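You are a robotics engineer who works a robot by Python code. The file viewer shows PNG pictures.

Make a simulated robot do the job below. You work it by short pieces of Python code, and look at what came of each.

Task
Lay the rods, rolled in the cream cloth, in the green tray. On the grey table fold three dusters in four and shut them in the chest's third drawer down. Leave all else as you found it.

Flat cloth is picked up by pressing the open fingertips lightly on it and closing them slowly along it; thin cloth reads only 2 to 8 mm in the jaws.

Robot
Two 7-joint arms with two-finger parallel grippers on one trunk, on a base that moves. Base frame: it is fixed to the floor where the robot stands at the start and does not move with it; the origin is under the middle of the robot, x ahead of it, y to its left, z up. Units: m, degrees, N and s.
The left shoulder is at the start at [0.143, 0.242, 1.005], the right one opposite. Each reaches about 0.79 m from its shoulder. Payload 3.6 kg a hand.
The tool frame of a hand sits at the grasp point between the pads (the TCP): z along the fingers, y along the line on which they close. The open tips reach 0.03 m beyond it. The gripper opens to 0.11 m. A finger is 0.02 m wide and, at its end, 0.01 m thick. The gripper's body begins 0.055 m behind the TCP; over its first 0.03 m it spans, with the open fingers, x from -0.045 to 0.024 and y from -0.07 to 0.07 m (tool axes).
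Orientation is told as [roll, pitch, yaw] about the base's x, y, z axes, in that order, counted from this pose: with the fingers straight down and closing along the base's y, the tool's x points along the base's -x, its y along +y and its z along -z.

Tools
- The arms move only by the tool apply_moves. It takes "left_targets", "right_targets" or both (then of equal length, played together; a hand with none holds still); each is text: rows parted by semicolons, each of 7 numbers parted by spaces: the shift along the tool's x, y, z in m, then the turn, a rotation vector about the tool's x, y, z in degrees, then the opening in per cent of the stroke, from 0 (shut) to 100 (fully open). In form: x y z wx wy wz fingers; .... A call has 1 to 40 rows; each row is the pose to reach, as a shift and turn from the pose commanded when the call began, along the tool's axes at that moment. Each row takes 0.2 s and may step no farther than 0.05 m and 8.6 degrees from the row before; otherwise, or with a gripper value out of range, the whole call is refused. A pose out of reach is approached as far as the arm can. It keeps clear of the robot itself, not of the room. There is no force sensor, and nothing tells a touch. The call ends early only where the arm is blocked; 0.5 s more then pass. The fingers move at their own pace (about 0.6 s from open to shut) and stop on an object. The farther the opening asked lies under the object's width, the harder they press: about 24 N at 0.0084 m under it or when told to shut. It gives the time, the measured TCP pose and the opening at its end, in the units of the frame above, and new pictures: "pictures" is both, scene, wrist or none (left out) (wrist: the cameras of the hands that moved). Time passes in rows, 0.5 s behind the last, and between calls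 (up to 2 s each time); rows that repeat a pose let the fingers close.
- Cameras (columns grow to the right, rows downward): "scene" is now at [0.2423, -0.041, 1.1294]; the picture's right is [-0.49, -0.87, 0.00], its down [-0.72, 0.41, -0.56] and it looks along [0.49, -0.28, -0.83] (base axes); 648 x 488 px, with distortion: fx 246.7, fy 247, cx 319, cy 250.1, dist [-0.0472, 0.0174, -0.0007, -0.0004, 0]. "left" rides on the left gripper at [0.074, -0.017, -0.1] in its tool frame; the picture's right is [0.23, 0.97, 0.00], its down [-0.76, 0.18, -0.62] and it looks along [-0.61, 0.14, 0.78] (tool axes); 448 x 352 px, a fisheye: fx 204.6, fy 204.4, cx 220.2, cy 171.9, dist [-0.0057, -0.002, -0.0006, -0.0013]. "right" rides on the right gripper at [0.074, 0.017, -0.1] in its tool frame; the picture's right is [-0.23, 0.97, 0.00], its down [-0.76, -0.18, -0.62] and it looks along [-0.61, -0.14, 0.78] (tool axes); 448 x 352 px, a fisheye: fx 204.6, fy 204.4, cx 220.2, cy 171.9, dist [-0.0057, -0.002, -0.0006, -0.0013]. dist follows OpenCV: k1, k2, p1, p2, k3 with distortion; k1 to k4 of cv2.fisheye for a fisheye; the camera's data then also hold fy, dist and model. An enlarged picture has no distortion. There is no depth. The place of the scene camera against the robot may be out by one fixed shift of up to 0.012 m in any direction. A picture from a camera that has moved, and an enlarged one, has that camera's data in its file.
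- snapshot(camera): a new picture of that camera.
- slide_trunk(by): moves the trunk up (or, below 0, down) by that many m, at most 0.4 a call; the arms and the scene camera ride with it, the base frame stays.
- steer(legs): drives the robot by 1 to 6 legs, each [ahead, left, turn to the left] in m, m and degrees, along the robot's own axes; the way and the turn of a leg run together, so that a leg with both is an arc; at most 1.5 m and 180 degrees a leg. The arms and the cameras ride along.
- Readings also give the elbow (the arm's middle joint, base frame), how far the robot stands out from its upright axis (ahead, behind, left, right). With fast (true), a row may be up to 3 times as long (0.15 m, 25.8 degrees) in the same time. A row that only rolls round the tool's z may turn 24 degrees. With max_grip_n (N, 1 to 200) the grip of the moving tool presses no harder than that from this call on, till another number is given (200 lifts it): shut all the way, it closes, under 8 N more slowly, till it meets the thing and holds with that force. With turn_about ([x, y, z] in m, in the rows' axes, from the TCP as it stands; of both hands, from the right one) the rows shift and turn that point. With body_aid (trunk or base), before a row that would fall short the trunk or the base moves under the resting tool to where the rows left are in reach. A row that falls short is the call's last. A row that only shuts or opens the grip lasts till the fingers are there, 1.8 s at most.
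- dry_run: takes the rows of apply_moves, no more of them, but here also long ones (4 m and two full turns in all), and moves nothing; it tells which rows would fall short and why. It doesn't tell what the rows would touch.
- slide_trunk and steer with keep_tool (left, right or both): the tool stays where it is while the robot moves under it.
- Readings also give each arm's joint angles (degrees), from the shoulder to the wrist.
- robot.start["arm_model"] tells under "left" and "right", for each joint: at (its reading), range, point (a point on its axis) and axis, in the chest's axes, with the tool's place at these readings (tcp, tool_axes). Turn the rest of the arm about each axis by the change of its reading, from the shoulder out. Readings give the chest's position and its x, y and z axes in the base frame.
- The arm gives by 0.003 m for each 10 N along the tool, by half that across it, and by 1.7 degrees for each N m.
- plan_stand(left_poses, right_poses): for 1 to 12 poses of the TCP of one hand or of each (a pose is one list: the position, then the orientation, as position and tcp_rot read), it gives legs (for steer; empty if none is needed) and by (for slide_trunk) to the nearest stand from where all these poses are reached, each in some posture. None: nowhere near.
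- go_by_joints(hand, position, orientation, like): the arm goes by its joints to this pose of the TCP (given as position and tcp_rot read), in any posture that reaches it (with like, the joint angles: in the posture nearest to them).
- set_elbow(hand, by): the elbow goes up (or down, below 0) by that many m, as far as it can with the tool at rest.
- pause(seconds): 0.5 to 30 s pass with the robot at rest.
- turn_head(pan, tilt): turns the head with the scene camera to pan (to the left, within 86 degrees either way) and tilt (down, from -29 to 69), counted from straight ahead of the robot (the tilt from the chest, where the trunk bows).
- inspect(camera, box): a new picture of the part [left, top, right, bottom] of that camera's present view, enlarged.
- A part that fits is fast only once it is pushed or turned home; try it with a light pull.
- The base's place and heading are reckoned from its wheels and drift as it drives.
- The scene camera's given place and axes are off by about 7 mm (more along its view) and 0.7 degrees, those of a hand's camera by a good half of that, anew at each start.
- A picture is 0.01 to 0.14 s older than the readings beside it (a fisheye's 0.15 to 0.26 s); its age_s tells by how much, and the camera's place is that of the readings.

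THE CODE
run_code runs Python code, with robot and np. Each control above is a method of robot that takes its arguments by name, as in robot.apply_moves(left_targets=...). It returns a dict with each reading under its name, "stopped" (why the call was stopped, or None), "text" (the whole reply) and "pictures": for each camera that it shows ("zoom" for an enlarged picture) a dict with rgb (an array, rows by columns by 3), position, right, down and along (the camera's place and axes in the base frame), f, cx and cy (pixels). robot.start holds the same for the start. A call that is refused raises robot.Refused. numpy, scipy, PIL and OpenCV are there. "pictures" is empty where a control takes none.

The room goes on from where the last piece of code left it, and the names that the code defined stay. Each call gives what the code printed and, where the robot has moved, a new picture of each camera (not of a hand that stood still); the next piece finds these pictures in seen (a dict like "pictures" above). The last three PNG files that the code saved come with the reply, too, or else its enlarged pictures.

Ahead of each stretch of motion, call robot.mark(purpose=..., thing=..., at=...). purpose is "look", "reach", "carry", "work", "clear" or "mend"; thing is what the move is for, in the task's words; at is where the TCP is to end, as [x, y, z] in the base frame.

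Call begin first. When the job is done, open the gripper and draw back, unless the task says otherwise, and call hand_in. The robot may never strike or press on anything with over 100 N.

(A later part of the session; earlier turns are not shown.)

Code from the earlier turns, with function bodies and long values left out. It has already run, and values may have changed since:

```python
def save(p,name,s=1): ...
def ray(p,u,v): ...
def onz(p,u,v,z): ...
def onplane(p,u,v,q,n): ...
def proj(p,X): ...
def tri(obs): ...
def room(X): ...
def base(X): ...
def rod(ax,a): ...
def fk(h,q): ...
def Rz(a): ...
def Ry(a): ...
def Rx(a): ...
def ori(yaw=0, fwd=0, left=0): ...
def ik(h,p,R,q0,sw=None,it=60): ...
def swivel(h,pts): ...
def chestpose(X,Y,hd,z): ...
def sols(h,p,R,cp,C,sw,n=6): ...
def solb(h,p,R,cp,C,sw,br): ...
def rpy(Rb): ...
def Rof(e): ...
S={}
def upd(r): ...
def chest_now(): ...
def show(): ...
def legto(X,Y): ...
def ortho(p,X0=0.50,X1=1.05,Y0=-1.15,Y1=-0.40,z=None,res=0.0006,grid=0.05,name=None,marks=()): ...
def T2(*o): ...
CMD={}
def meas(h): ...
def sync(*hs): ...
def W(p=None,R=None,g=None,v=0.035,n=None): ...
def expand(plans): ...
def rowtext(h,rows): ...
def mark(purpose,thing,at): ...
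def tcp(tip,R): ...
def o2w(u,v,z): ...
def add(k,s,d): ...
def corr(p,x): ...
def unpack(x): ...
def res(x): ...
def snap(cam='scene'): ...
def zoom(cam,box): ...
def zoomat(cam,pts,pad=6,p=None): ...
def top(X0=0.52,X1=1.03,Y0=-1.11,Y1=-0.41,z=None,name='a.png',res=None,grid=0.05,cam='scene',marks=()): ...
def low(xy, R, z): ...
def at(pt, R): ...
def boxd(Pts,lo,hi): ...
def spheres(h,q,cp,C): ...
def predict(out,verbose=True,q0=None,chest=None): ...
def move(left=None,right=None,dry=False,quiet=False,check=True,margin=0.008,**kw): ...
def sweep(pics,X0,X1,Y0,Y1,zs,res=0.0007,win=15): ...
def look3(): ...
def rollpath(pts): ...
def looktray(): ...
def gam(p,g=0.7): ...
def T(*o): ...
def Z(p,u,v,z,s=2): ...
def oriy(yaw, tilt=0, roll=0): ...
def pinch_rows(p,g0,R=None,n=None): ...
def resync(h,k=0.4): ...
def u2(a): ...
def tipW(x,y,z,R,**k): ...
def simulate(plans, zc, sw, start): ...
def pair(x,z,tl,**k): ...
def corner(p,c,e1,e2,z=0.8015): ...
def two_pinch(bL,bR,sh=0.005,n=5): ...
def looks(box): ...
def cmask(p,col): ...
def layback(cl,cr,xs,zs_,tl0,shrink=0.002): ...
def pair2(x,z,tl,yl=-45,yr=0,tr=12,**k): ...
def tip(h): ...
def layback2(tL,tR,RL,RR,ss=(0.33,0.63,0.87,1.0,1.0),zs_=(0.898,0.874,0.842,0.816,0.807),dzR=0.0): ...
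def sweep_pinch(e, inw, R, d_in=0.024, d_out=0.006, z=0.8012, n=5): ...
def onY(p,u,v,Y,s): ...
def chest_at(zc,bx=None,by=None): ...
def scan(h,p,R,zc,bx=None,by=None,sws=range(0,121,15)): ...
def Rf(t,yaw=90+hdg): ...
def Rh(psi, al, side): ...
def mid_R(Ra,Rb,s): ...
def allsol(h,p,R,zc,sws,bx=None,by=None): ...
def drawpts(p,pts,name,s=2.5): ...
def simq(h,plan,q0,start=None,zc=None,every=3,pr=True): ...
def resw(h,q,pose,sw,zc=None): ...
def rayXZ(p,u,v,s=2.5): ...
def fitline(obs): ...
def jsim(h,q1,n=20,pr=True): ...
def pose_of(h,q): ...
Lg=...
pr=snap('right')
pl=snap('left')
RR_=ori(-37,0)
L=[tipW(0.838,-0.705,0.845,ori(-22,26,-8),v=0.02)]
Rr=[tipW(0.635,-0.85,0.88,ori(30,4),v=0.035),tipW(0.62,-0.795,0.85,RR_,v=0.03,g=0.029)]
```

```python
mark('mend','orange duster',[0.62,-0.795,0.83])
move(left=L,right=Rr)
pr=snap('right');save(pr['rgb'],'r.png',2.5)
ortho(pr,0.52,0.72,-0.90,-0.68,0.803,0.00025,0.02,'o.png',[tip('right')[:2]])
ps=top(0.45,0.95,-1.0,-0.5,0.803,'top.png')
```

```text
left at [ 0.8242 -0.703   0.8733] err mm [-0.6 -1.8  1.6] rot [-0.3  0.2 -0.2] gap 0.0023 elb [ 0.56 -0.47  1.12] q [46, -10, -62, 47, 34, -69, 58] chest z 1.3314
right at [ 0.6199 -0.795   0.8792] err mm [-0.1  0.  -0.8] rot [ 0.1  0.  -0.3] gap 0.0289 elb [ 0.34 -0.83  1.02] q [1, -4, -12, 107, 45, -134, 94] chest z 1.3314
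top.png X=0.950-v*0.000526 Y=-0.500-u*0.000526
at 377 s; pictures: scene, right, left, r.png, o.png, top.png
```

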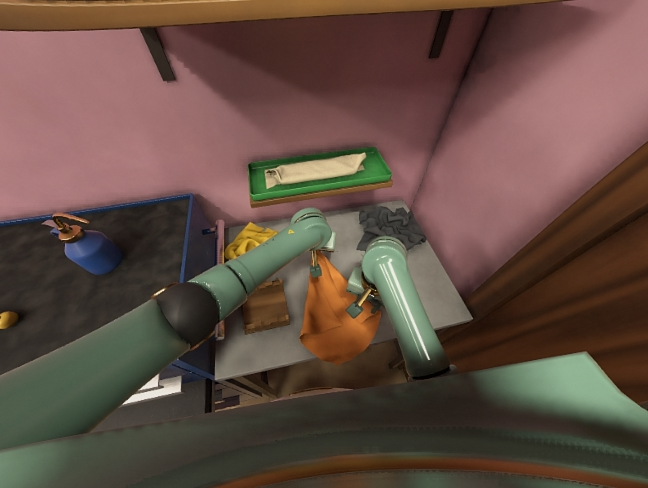

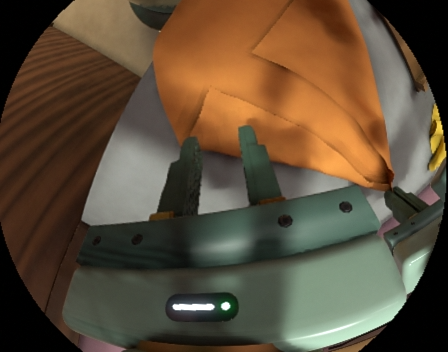

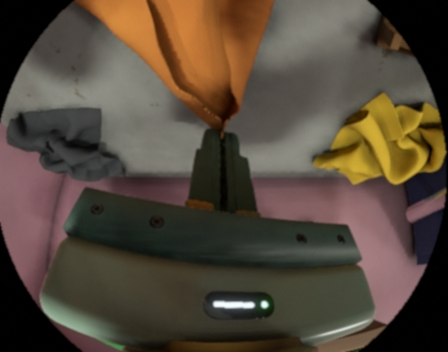

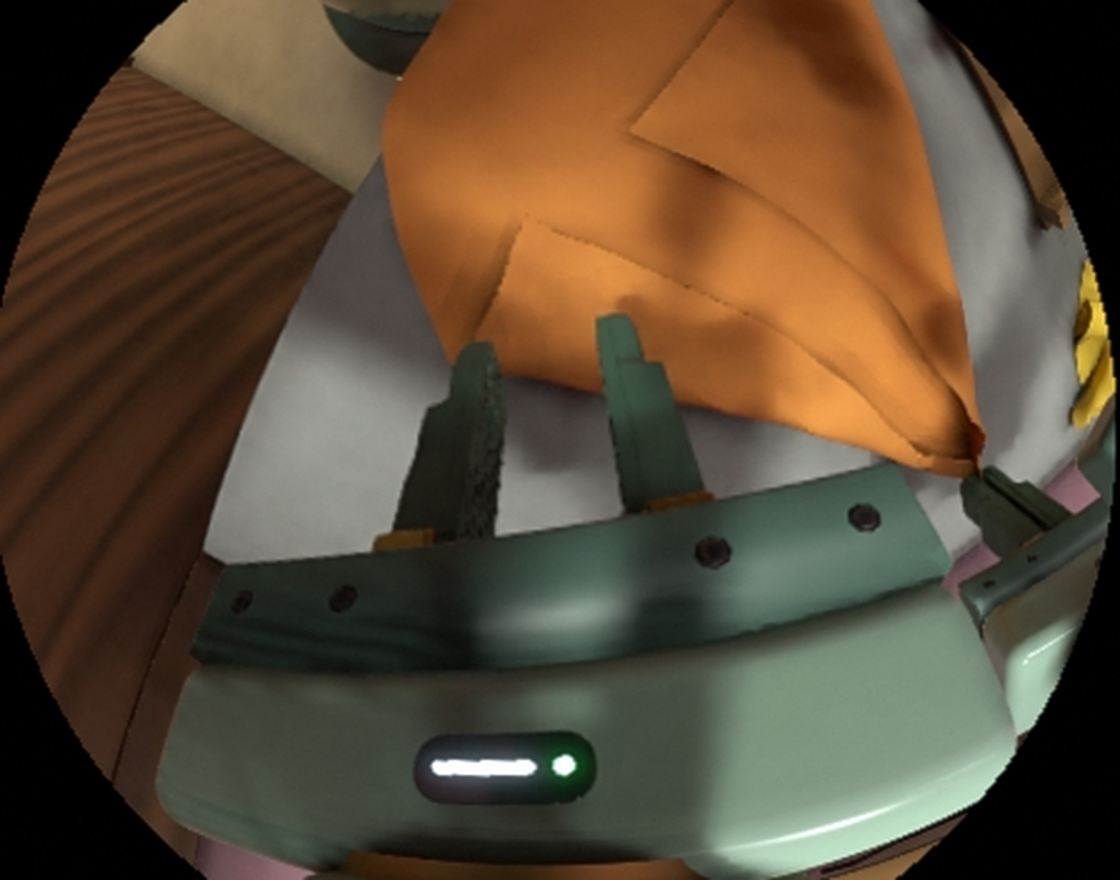

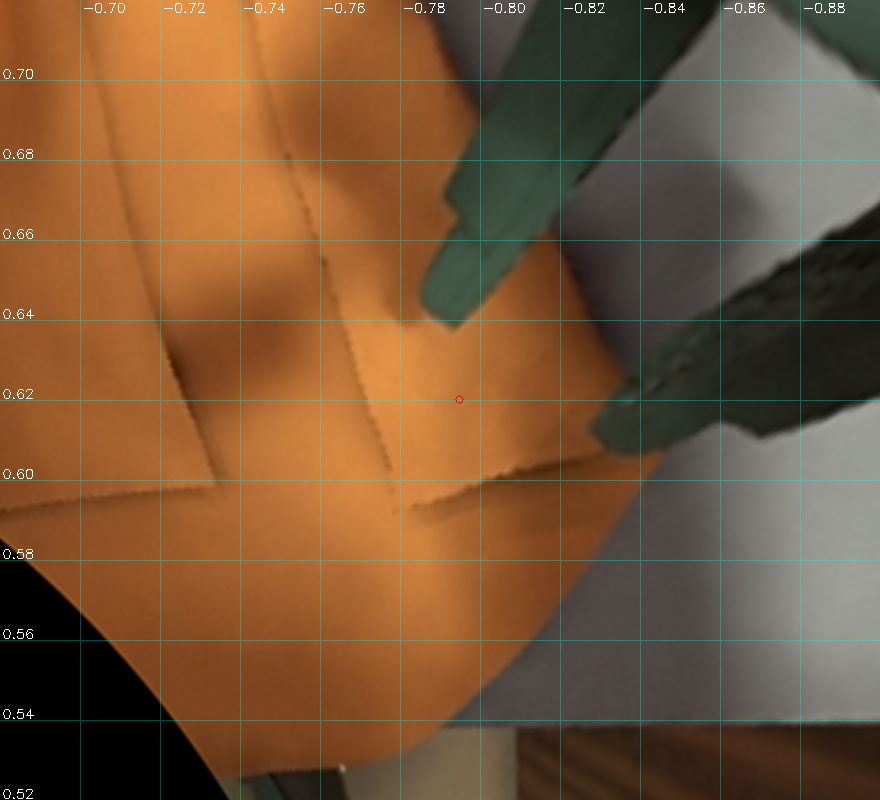

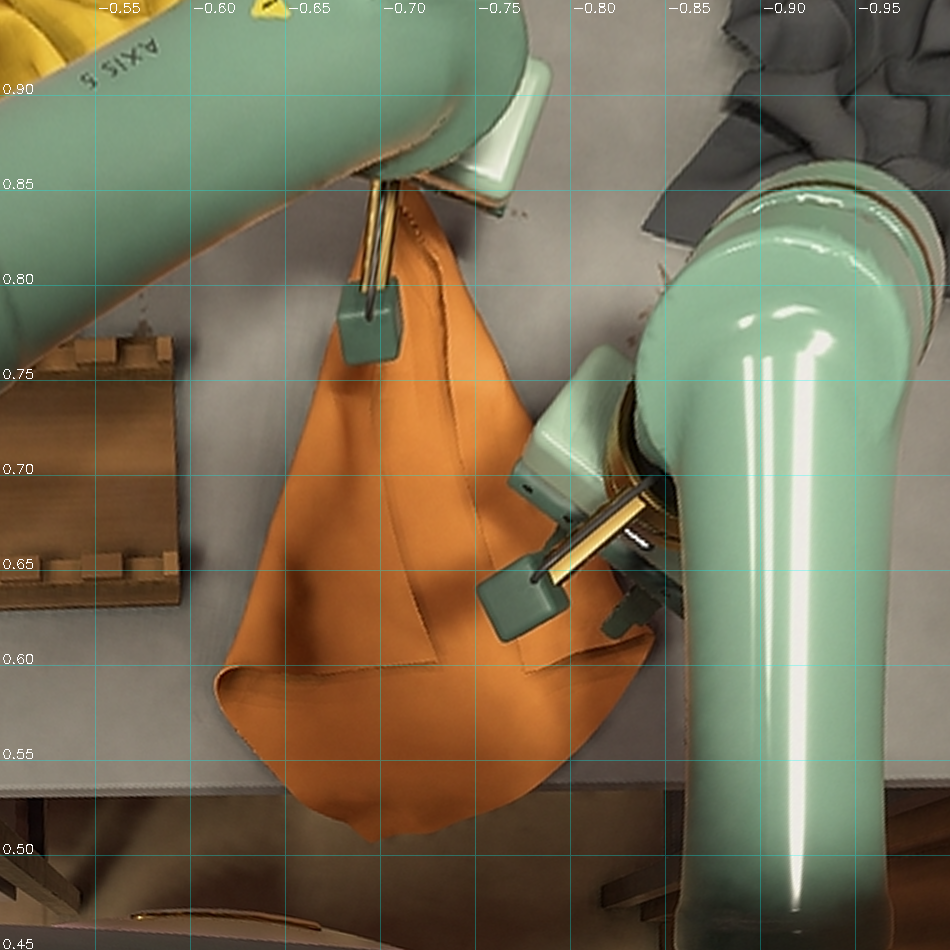

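```python
RR_=ori(-29,0)
pc=low([0.619,-0.7935],RR_,0.8011)
move(right=[W(pc+[0,0,0.015],RR_,v=0.02),W(pc+[0,0,0.006],n=1)],left=[tipW(0.826,-0.705,0.845,CMD['left'][1],v=0.01)])
e=meas('right')[0]-CMD['right'][0]
move(right=pinch_rows(pc-e*[1,1,0.8],0.029))
move(right=[tipW(0.625,-0.815,0.85,ori(-15,3),v=0.018)],left=[tipW(0.80,-0.695,0.86,ori(-25,24,-6),v=0.02)])
pr=snap('right');save(pr['rgb'],'r.png',2)
```

```text
left at [ 0.8113 -0.7042  0.8734] err mm [-1.5 -3.   1.7] rot [-0.1  0.5 -0. ] gap 0.0023 elb [ 0.56 -0.46  1.11] q [45, -8, -64, 52, 35, -72, 62] chest z 1.3314
right at [ 0.6207 -0.7934  0.8353] err mm [ 1.7  0.1 -1.8] rot [-0.2 -0.1 -0.4] gap 0.0289 elb [ 0.34 -0.86  1.02] q [2, 2, -18, 99, 43, -120, 85] chest z 1.3314
right at [ 0.6186 -0.7931  0.8333] err mm [1.2 0.5 0.8] rot [-0.1 -0.2 -0.3] gap 0.0021 elb [ 0.34 -0.86  1.02] q [2, 3, -18, 99, 43, -119, 84] chest z 1.3314
left at [ 0.7877 -0.6938  0.8894] err mm [-0.1 -1.6  2.1] rot [-0.1  0.3 -0.1] gap 0.0023 elb [ 0.55 -0.44  1.1 ] q [42, -4, -63, 64, 39, -84, 64] chest z 1.3316
right at [ 0.6219 -0.8135  0.8795] err mm [-1.5  1.5 -0.5] rot [-0.  -0.1 -0.3] gap 0.0021 elb [ 0.34 -0.89  1.02] q [2, 6, -17, 109, 51, -129, 77] chest z 1.3316
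at 382 s; pictures: scene, right, left, r.png
```

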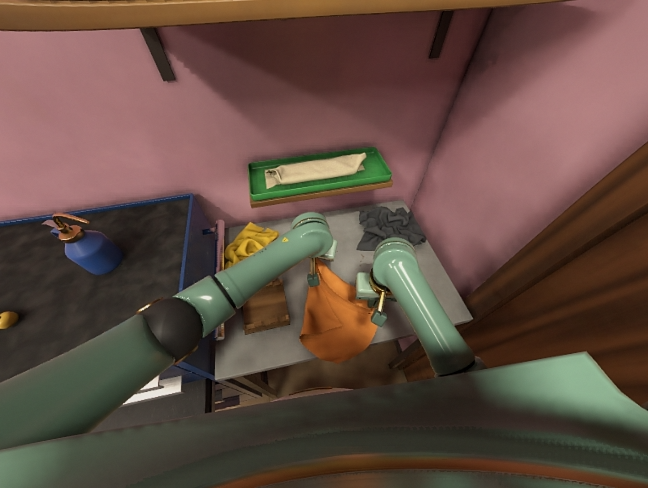

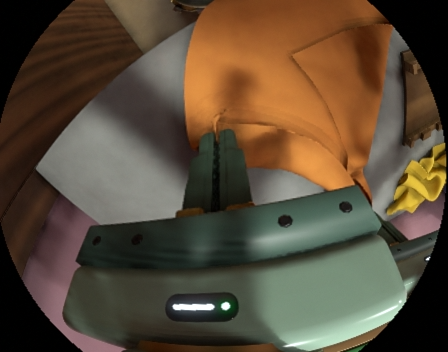

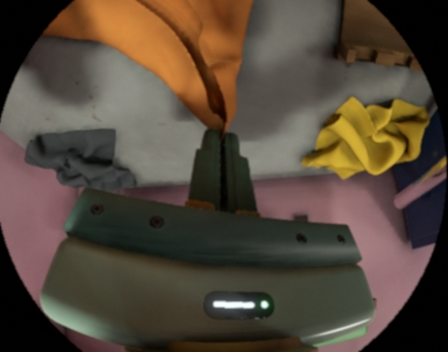

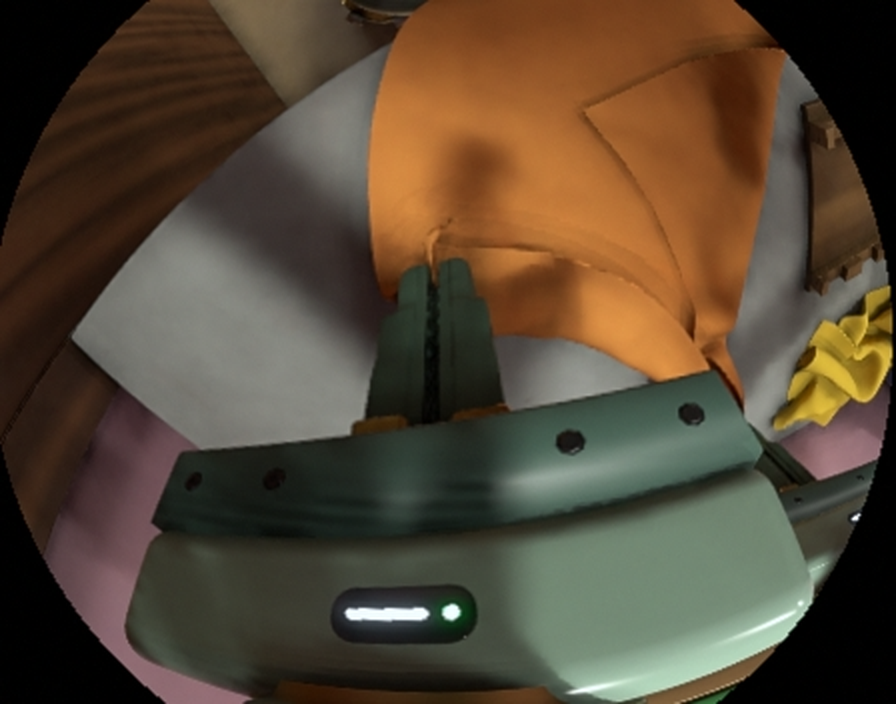

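```python
yc=-0.77;hw=0.117
a1,b1=tipW(0.76,-0.665,0.91,ori(-35,20),v=0.03),tipW(0.66,-0.86,0.90,ori(15,10),v=0.03)
a2,b2=pair(0.71,0.97,18,v=0.03)
move(left=[a1,a2],right=[b1,b2],dry=True)
mark('work','orange duster',pair(0.64,1.085,25)[1]['p'])
move(left=[a1,a2],right=[b1,b2])
r=upd(robot.slide_trunk(by=0.06));sync();CMD['left'][2]=CMD['right'][2]=0.0;show()
a3,b3=pair(0.665,1.065,24,v=0.025);a4,b4=pair(0.645,1.085,25,v=0.02)
move(left=[a3,a4],right=[b3,b4],dry=True)
```

```text
pred left 8 rows bad [] elbow [ 0.53 -0.43  1.08] [ 0.55 -0.4   1.1 ] q [36, -2, -62, 68, 41, -138, 63] [42, 1, -56, 100, 66, -90, 70]
 pred right 8 rows bad [] elbow [ 0.34 -1.    1.02] [ 0.4  -0.9   1.06] q [3, 9, -19, 110, 55, -130, 26] [16, 27, -17, 118, 72, -128, 71]
  every row is in reach
left at [ 0.6997 -0.6559  1.0021] err mm [-1.  -2.9  3.6] rot [-1.1  0.3 -0.2] gap 0.0023 elb [ 0.53 -0.41  1.08] q [36, 1, -56, 100, 66, -138, 70] chest z 1.3314
right at [ 0.7011 -0.8837  0.9985] err mm [ 0.4  3.3 -0. ] rot [ 1.1 -0.  -0.1] gap 0.0021 elb [ 0.4  -1.    1.06] q [16, 27, -18, 118, 72, -128, 26] chest z 1.3314
t 385.4 stop the arm was blocked; the commanded pose is now the measured one base [ 0.2955 -0.6163] -3.7 chest [ 0.3072 -0.6158  1.3688] out [0.459, 0.311, 0.307, 0.507]
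  left [ 0.6979 -0.657   1.0471] z [ 0.3  -0.02 -0.95] y [0.68 0.71 0.2 ] gap 0.0022 elb [ 0.532 -0.409  1.121] q [36.0, 0.0, -55.0, 100.0, 68.0, -139.0, 70.0] sw 31
  right [ 0.6996 -0.8799  1.046 ] z [ 0.31  0.02 -0.95] y [-0.68  0.71 -0.2 ] gap 0.0021 elb [ 0.422 -1.054  1.15 ] q [25.0, 40.0, -34.0, 118.0, 76.0, -116.0, 33.0] sw 51
 pred left 5 rows bad [] elbow [ 0.51 -0.42  1.11] [ 0.59 -0.39  1.18] q [32, -2, -75, 105, 70, -164, 77] [53, 6, -55, 118, 104, -147, 120]
 pred right 5 rows bad [] elbow [ 0.38 -1.1   1.16] [ 0.41 -1.07  1.18] q [20, 43, -33, 124, 78, -122, 37] [24, 52, -30, 141, 82, -118, 49]
  tight {('right', 'door'): (-0.043, 'upper', 4)}
  every row is in reach
at 386 s; pictures: scene, right, left
```

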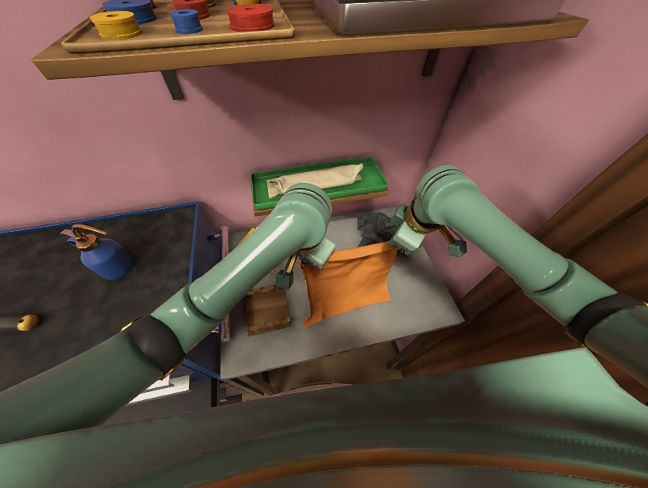

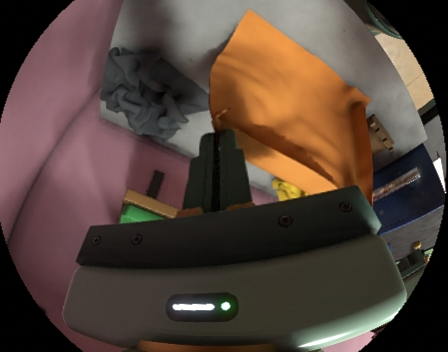

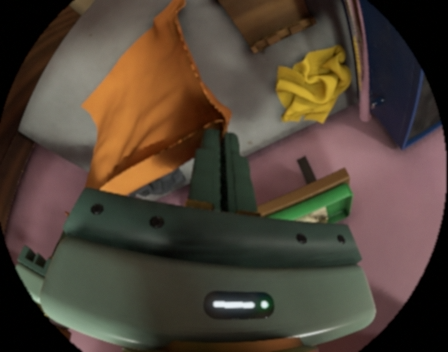

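```python
mark('mend','orange duster',meas('right')[0])
r=upd(robot.set_elbow(hand='right',by=-0.075));sync();CMD['left'][2]=CMD['right'][2]=0.0
hw=0.108
a,b=pair(0.705,1.02,18,v=0.02)
move(left=[a],right=[b])
r=upd(robot.set_elbow(hand='left',by=0.10));sync('left');CMD['left'][2]=0.0;show()
zs=zoomat('scene',[[0.55,-0.6,0.8],[0.75,-0.92,1.03],[0.55,-0.92,0.8],[0.75,-0.6,1.03]],2);save(zs['rgb'],'z.png',1.8)
pl=snap('left');save(pl['rgb'],'l.png',2);pr=snap('right');save(pr['rgb'],'r.png',2)
```

```text
left at [ 0.696  -0.662   1.0492] err mm [ 0.2 -0.   0.7] rot [ 0.1 -0.   0.1] gap 0.0022 elb [ 0.53 -0.42  1.12] q [36, -1, -56, 99, 68, -142, 73] chest z 1.3698
right at [ 0.6948 -0.8786  1.0466] err mm [-1.  -0.6 -1.9] rot [-0.3 -0.2 -0. ] gap 0.0021 elb [ 0.4  -0.94  1.08] q [13, 15, -10, 119, 69, -140, 23] chest z 1.3698
t 389.3 stop None base [ 0.2955 -0.6163] -3.7 chest [ 0.3083 -0.6158  1.3699] out [0.454, 0.311, 0.313, 0.38]
  left [ 0.6956 -0.6623  1.0483] z [ 0.31  0.   -0.95] y [0.67 0.71 0.22] gap 0.0022 elb [ 0.616 -0.375  1.219] q [62.0, 9.0, -84.0, 99.0, 82.0, -118.0, 84.0] sw 68
  right [ 0.6953 -0.8782  1.0471] z [ 0.31 -0.   -0.95] y [-0.67  0.71 -0.22] gap 0.0021 elb [ 0.393 -0.938  1.082] q [13.0, 15.0, -11.0, 119.0, 69.0, -140.0, 23.0] sw 18
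at 389 s; pictures: scene, right, left, z.png, l.png, r.png
```

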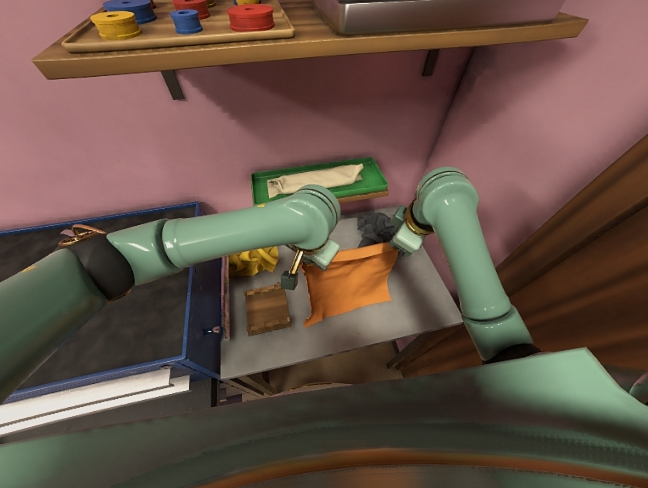

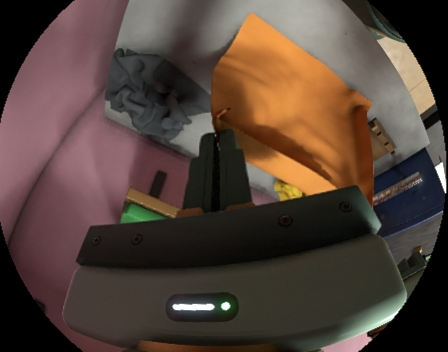

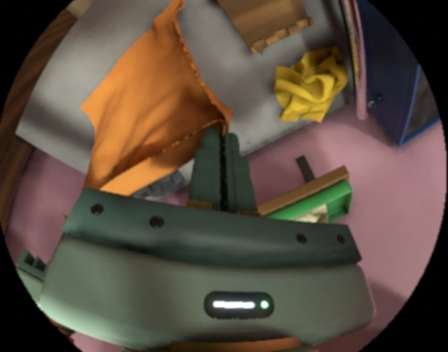

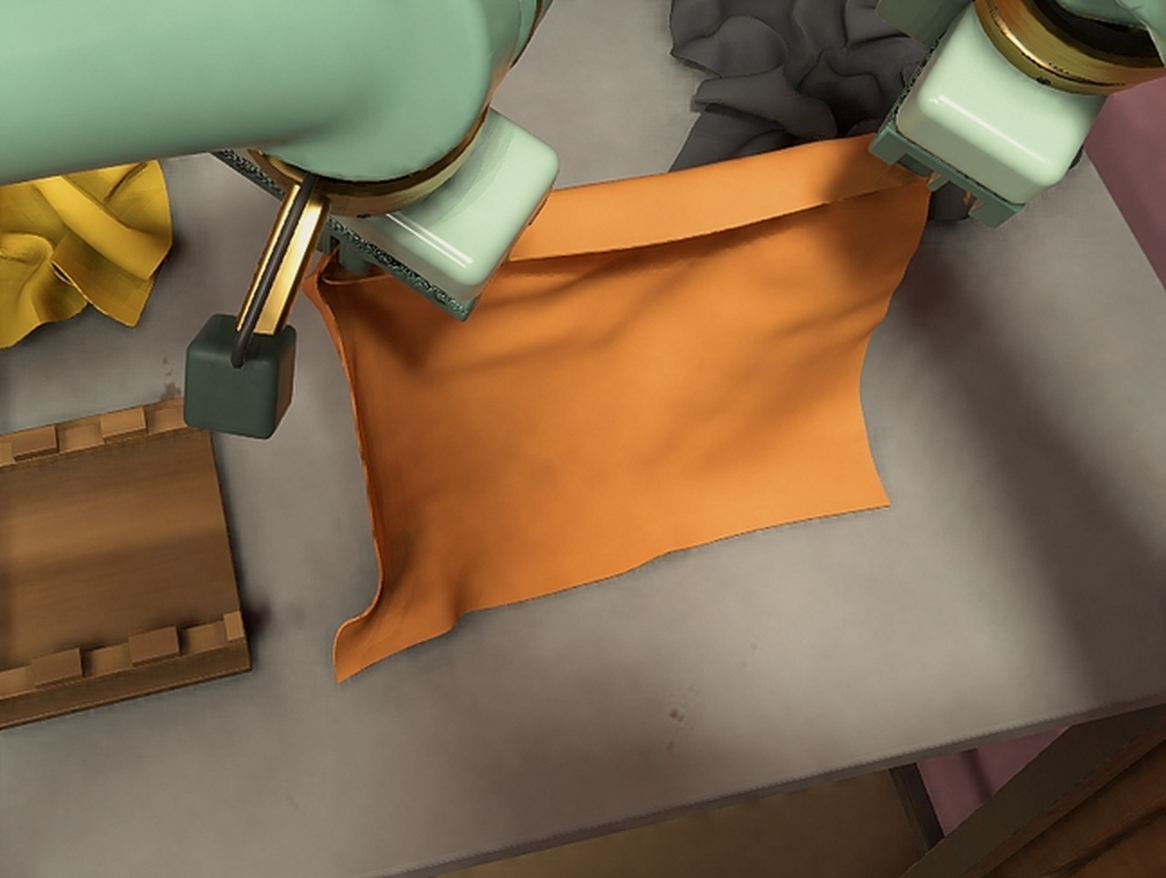

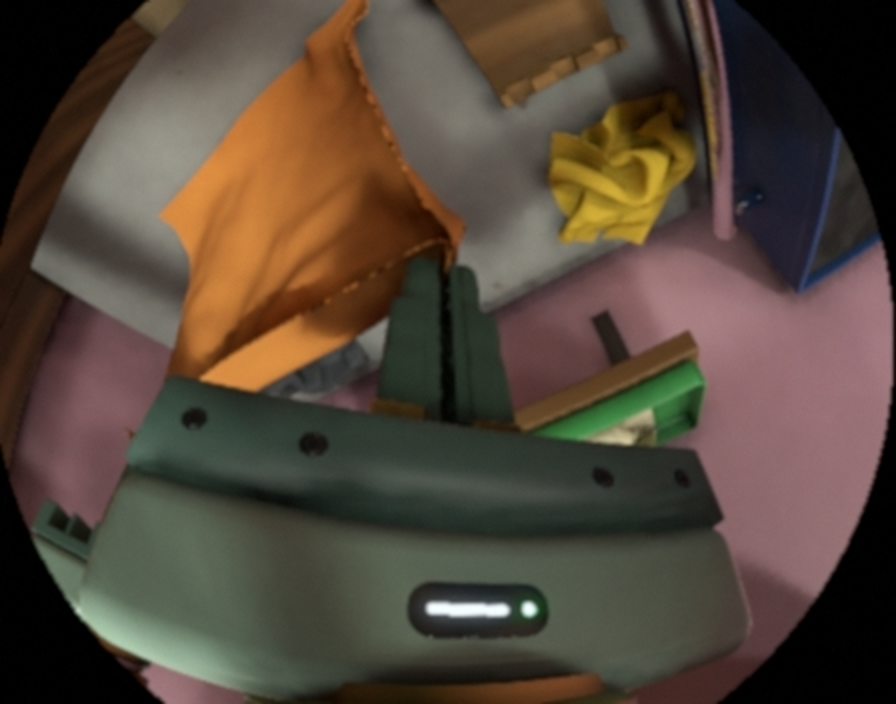

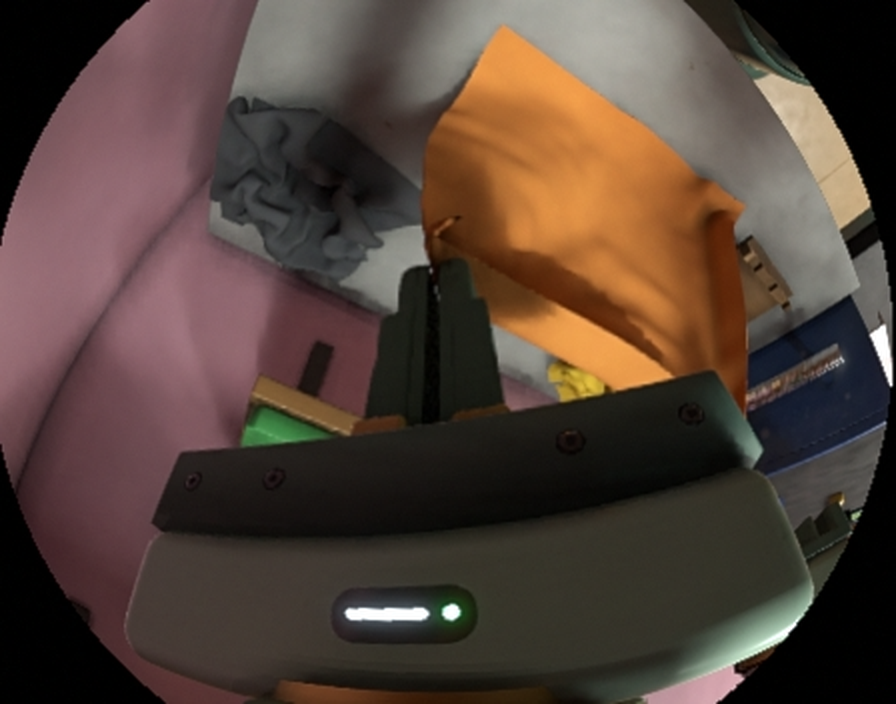

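```python
P_=[pair(0.755,0.975,20,v=0.022),pair(0.805,0.915,22,v=0.022)]
L=[p[0] for p in P_];Rr=[p[1] for p in P_]
L[-1]['p']=L[-1]['p']+[0.008,0,0.008]
mark('work','orange duster',Rr[-1]['p'])
move(left=L,right=Rr)
ps=top(0.55,0.88,-0.96,-0.58,0.802,'top.png',grid=0.02)
```

```text
left at [ 0.8012 -0.662   0.9511] err mm [-0.5  0.   0.3] rot [-0.1  0.1 -0.1] gap 0.0022 elb [ 0.6  -0.41  1.19] q [57, 2, -84, 64, 60, -85, 53] chest z 1.37
right at [ 0.7939 -0.8791  0.9438] err mm [ 0.1 -1.1  1. ] rot [-0.2 -0.4 -0.1] gap 0.0021 elb [ 0.44 -0.94  1.1 ] q [23, 16, -21, 86, 44, -94, -1] chest z 1.37
top.png X=0.880-v*0.000347 Y=-0.580-u*0.000347
at 392 s; pictures: scene, right, left, top.png
```

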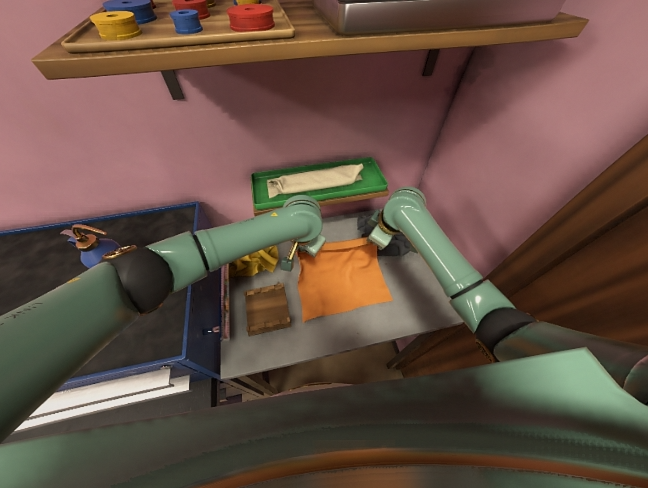

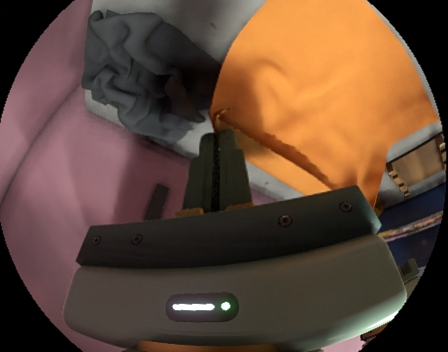

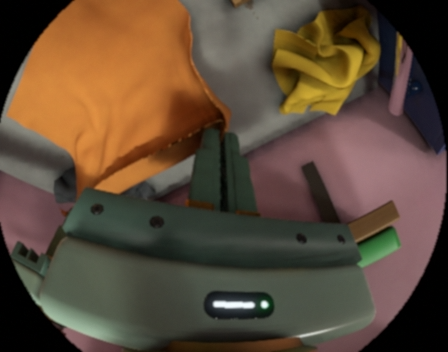

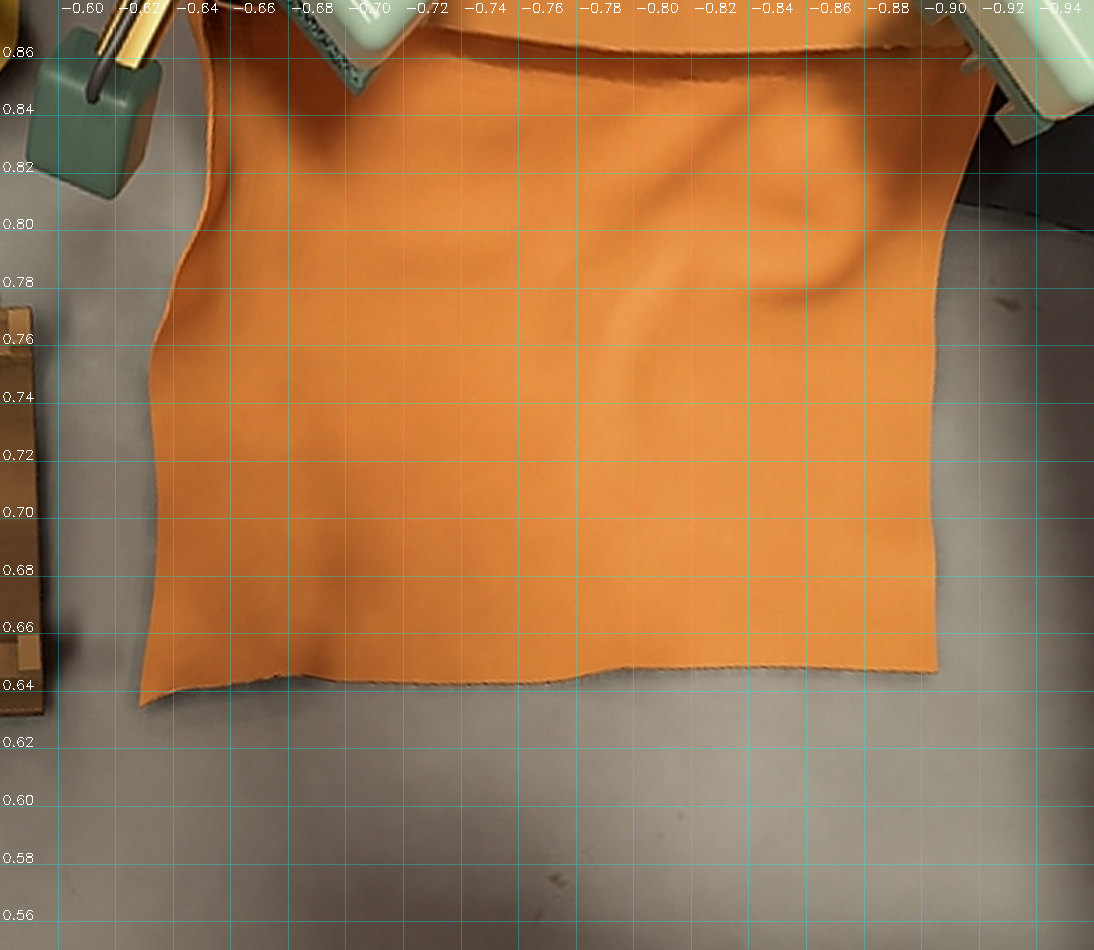

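```python
RLf,RRf=ori(-45,0),ori(45,0)
L,Rr=layback2((0.650,-0.662),(0.662,-0.882),RLf,RRf,zs_=(0.905,0.878,0.845,0.818,0.807))
move(left=L,right=Rr)
zs=snap('scene')
L=[W(g=0.032,n=3),tipW(0.648,-0.66,0.85,RLf,v=0.018),tipW(0.62,-0.56,0.92,ori(-30,6),v=0.035)]
Rr=[W(g=0.032,n=3),tipW(0.661,-0.884,0.85,RRf,v=0.018),tipW(0.70,-0.905,0.885,ori(10,4),v=0.03)]
mark('clear','orange duster',Rr[-1]['p'])
move(left=L,right=Rr)
ps=top(0.55,0.88,-0.96,-0.58,0.803,'top.png',grid=0.02)
pr=snap('right');save(pr['rgb'],'r.png',2.5)
```

```text
left at [ 0.6511 -0.6626  0.839 ] err mm [ 1.1 -0.6  2. ] rot [-0.1  0.1  0. ] gap 0.0026 elb [ 0.55 -0.41  1.14] q [44, 1, -87, 63, 69, -86, 52] chest z 1.3699
right at [ 0.66   -0.8817  0.8349] err mm [-2.   0.3 -2.1] rot [-0.2 -0.6 -0.3] gap 0.0021 elb [ 0.38 -0.94  1.08] q [11, 16, -21, 82, 50, -102, 1] chest z 1.3699
left at [ 0.6146 -0.5581  0.9499] err mm [-2.3  1.9  0.1] rot [ 0.1 -0.3  0.1] gap 0.0322 elb [ 0.56 -0.27  1.17] q [48, 27, -86, 111, 75, -107, 91] chest z 1.3716
right at [ 0.7001 -0.9063  0.9134] err mm [ 2.2 -1.3 -1.5] rot [-0.3 -0.4 -0.3] gap 0.0321 elb [ 0.4  -0.92  1.08] q [13, 11, -7, 91, 52, -120, 35] chest z 1.3716
top.png X=0.880-v*0.000347 Y=-0.580-u*0.000347
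at 398 s; pictures: scene, right, left, top.png, r.png
```

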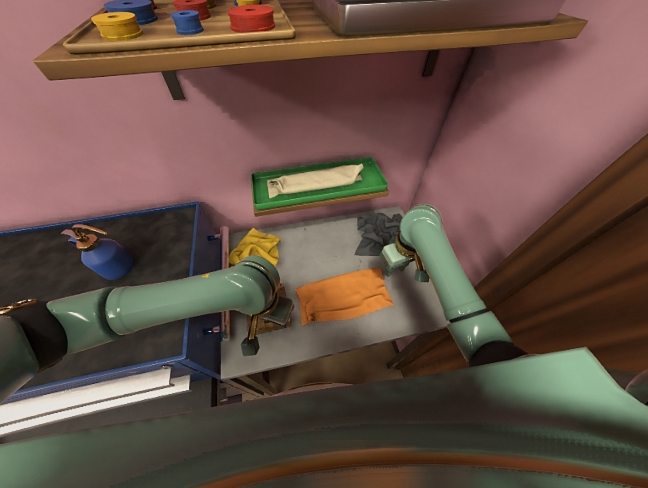

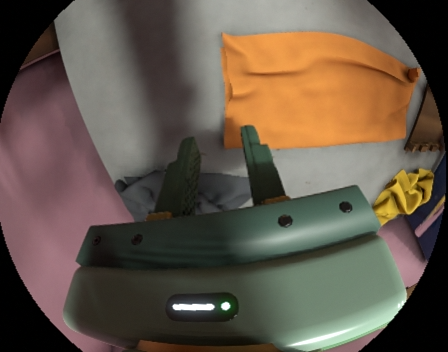

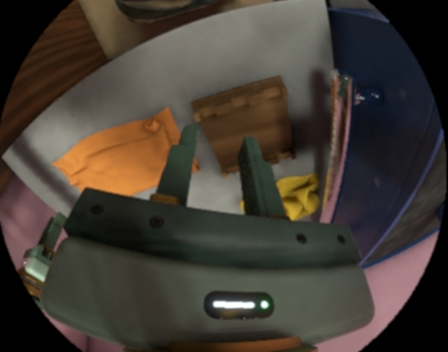

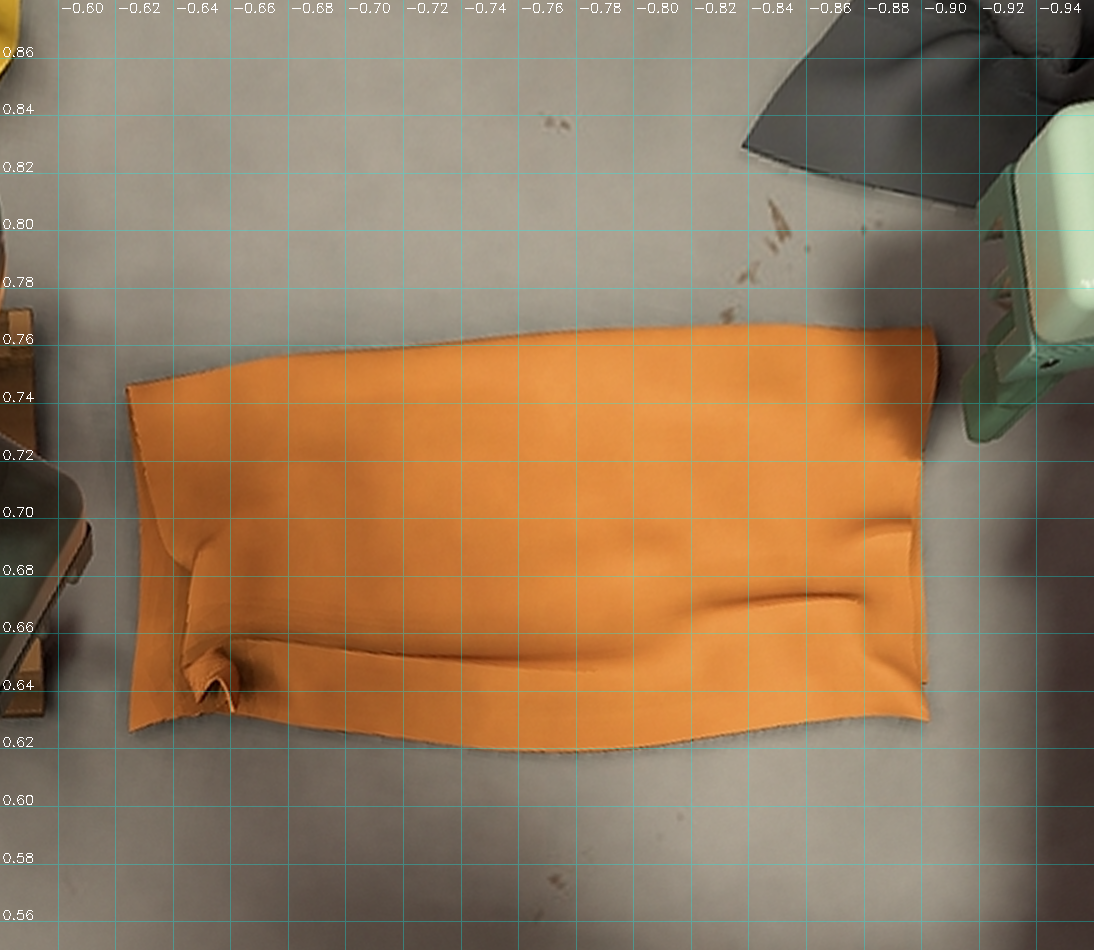

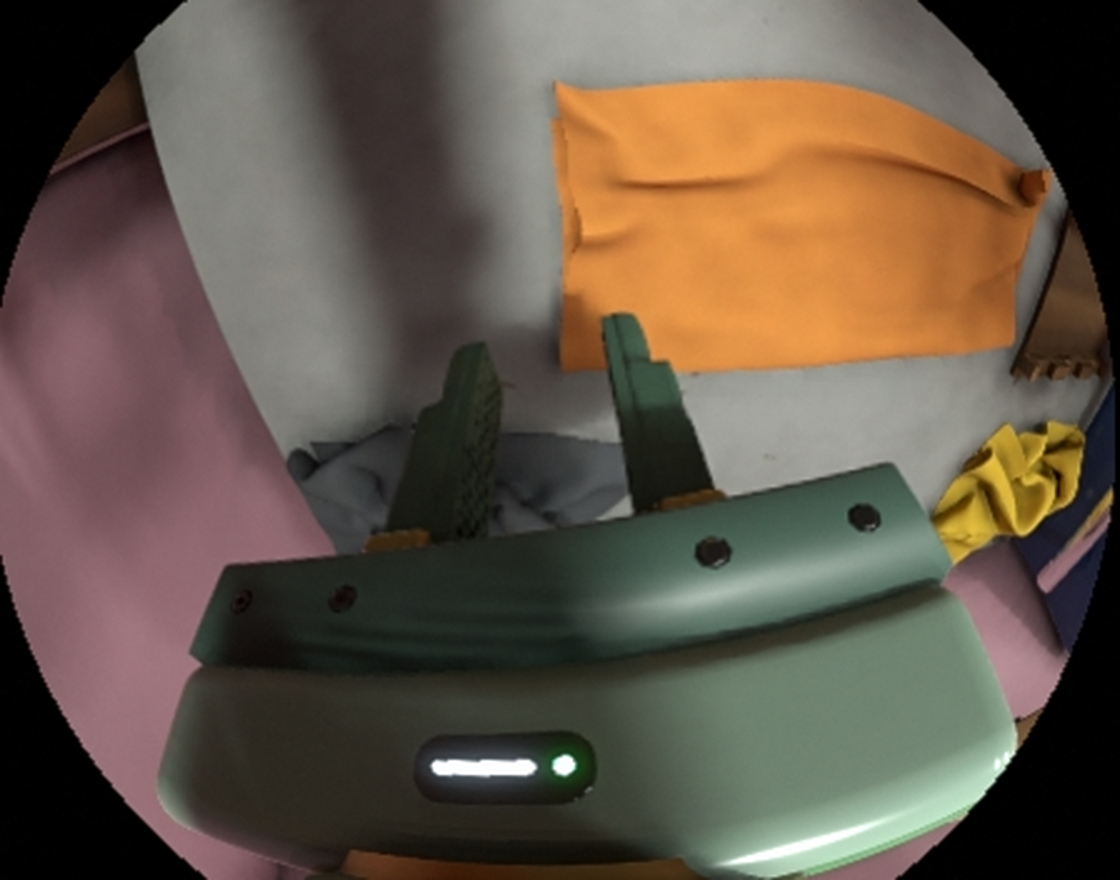

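```python
RS=ori(0,0,4)
p0,g0,rows=sweep_pinch([0.685,-0.9008],np.array([0.,1.]),RS,d_in=0.028,d_out=0.007,z=0.8012)
mark('reach','orange duster',p0)
move(right=[W(p0+[0,0,0.022],RS,g=g0,v=0.03),W(p0+[0,0,0.007],n=1)],left=[tipW(0.58,-0.48,0.94,ori(-30,6),v=0.03)])
e=meas('right')[0]-CMD['right'][0]
for w in rows:
    if w['p'] is not None: w['p']=w['p']-e*[1,1,0.7]
move(right=rows)
mark('work','orange duster',[0.685,-0.647,0.845])
move(right=[tipW(0.685,-0.868,0.83,ori(0,2,2),v=0.015),tipW(0.685,-0.845,0.862,ori(0,4,-2),v=0.02)])
pr=snap('right');save(pr['rgb'],'r.png',2.5)
zr=zoom('right',[150,20,330,160]);save(zr['rgb'],'z.png',2)
```

```text
left at [ 0.5757 -0.4777  0.9719] err mm [-1.1  2.3  2.1] rot [0.2 0.1 0. ] gap 0.0322 elb [ 0.53 -0.19  1.19] q [46, 44, -87, 128, 74, -106, 92] chest z 1.3716
right at [ 0.6863 -0.8963  0.8372] err mm [ 1.3 -3.9 -0.9] rot [-0.2 -0.   0.2] gap 0.0352 elb [ 0.4  -0.91  1.08] q [14, 10, -8, 76, 48, -104, 34] chest z 1.3716
right at [ 0.6849 -0.8756  0.8316] err mm [ 1.2 -1.6  0.6] rot [-0.4 -0.4 -0. ] gap 0.0031 elb [ 0.4  -0.9   1.07] q [14, 8, -10, 75, 45, -102, 35] chest z 1.3717
right at [ 0.6847 -0.8464  0.8901] err mm [ 1.8 -2.5 -1.8] rot [-0.4 -0.1  0. ] gap 0.0031 elb [ 0.38 -0.87  1.07] q [10, 3, -11, 91, 41, -116, 46] chest z 1.3716
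at 403 s; pictures: scene, right, left, r.png, z.png
```

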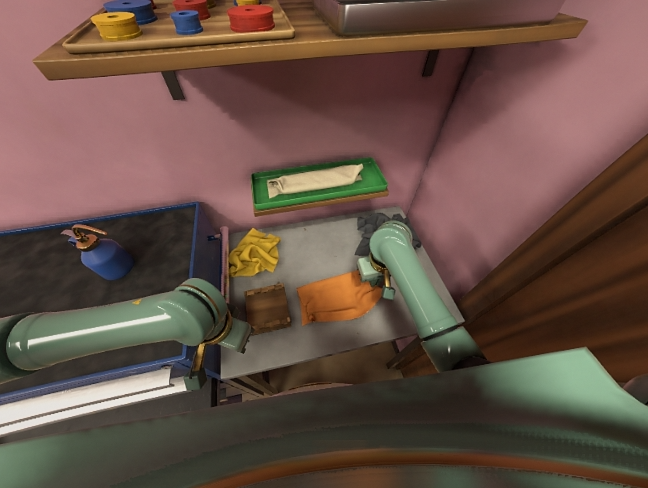

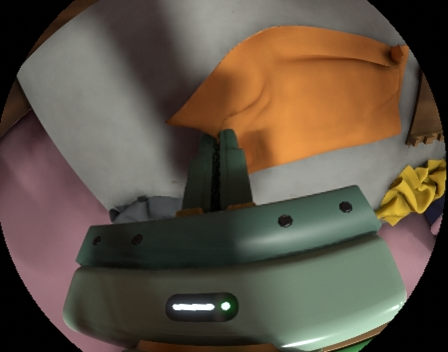

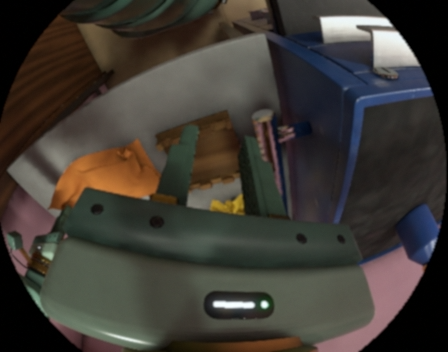

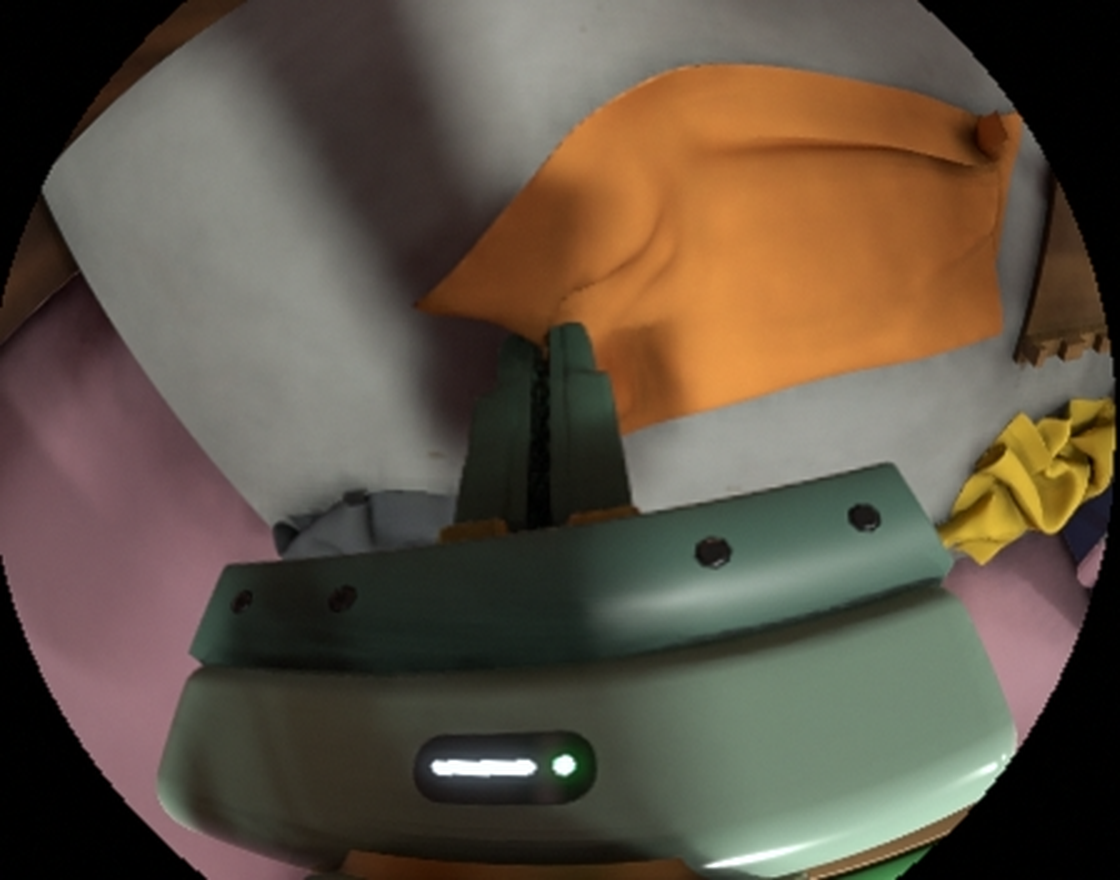

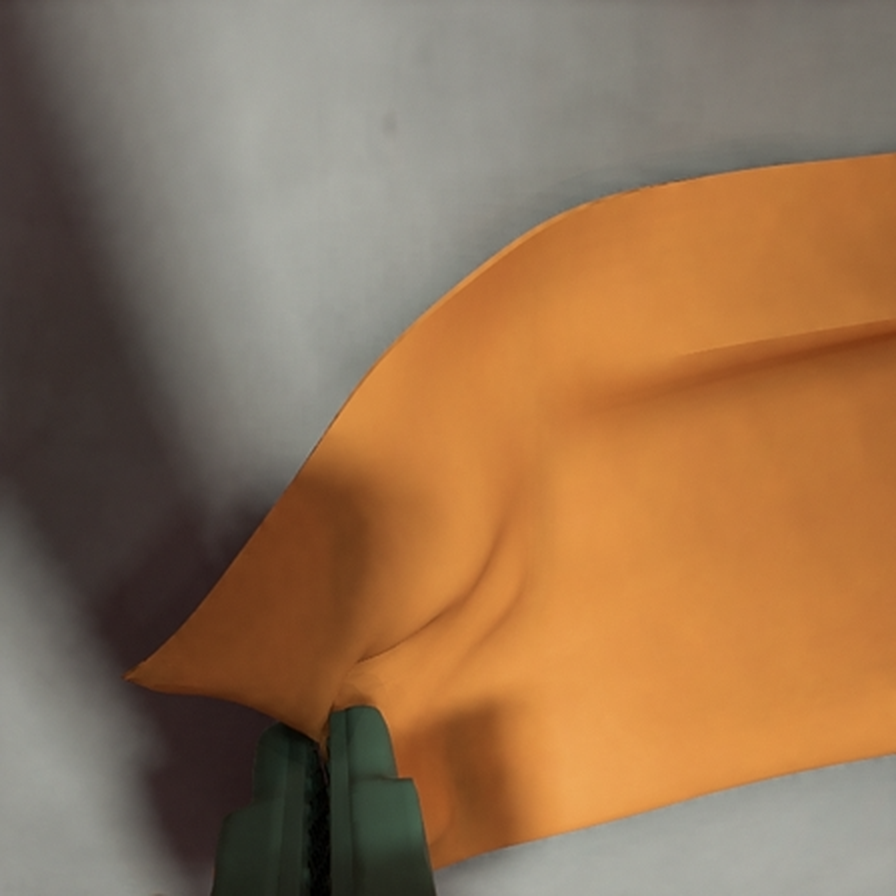

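```python
Rr=[tipW(0.686,-0.80,0.897,ori(0,5,-10),v=0.022),tipW(0.686,-0.745,0.905,ori(0,6,-20),v=0.022),tipW(0.685,-0.70,0.882,ori(0,6,-24),v=0.022)]
move(right=Rr+[tipW(0.684,-0.647,0.82,ori(0,6,-20))],dry=True)
move(right=Rr)
pr=snap('right');save(pr['rgb'],'r.png',2.5)
zs=zoomat('scene',[[0.58,-0.6,0.8],[0.8,-0.86,0.9],[0.58,-0.86,0.8],[0.8,-0.6,0.9]],2);save(zs['rgb'],'z.png',1.6)
```

```text
pred right 12 rows bad [] elbow [ 0.38 -0.86  1.07] [ 0.45 -0.75  1.11] q [10, -19, -39, 50, 14, -130, 50] [24, 1, -13, 95, 38, -105, 74]
  every row is in reach
right at [ 0.6829 -0.6894  0.9072] err mm [ 1.  -1.6 -2.1] rot [-0.2 -0.2 -0.1] gap 0.0031 elb [ 0.44 -0.8   1.09] q [23, -8, -45, 73, 34, -132, 85] chest z 1.3695
at 406 s; pictures: scene, right, r.png, z.png
```

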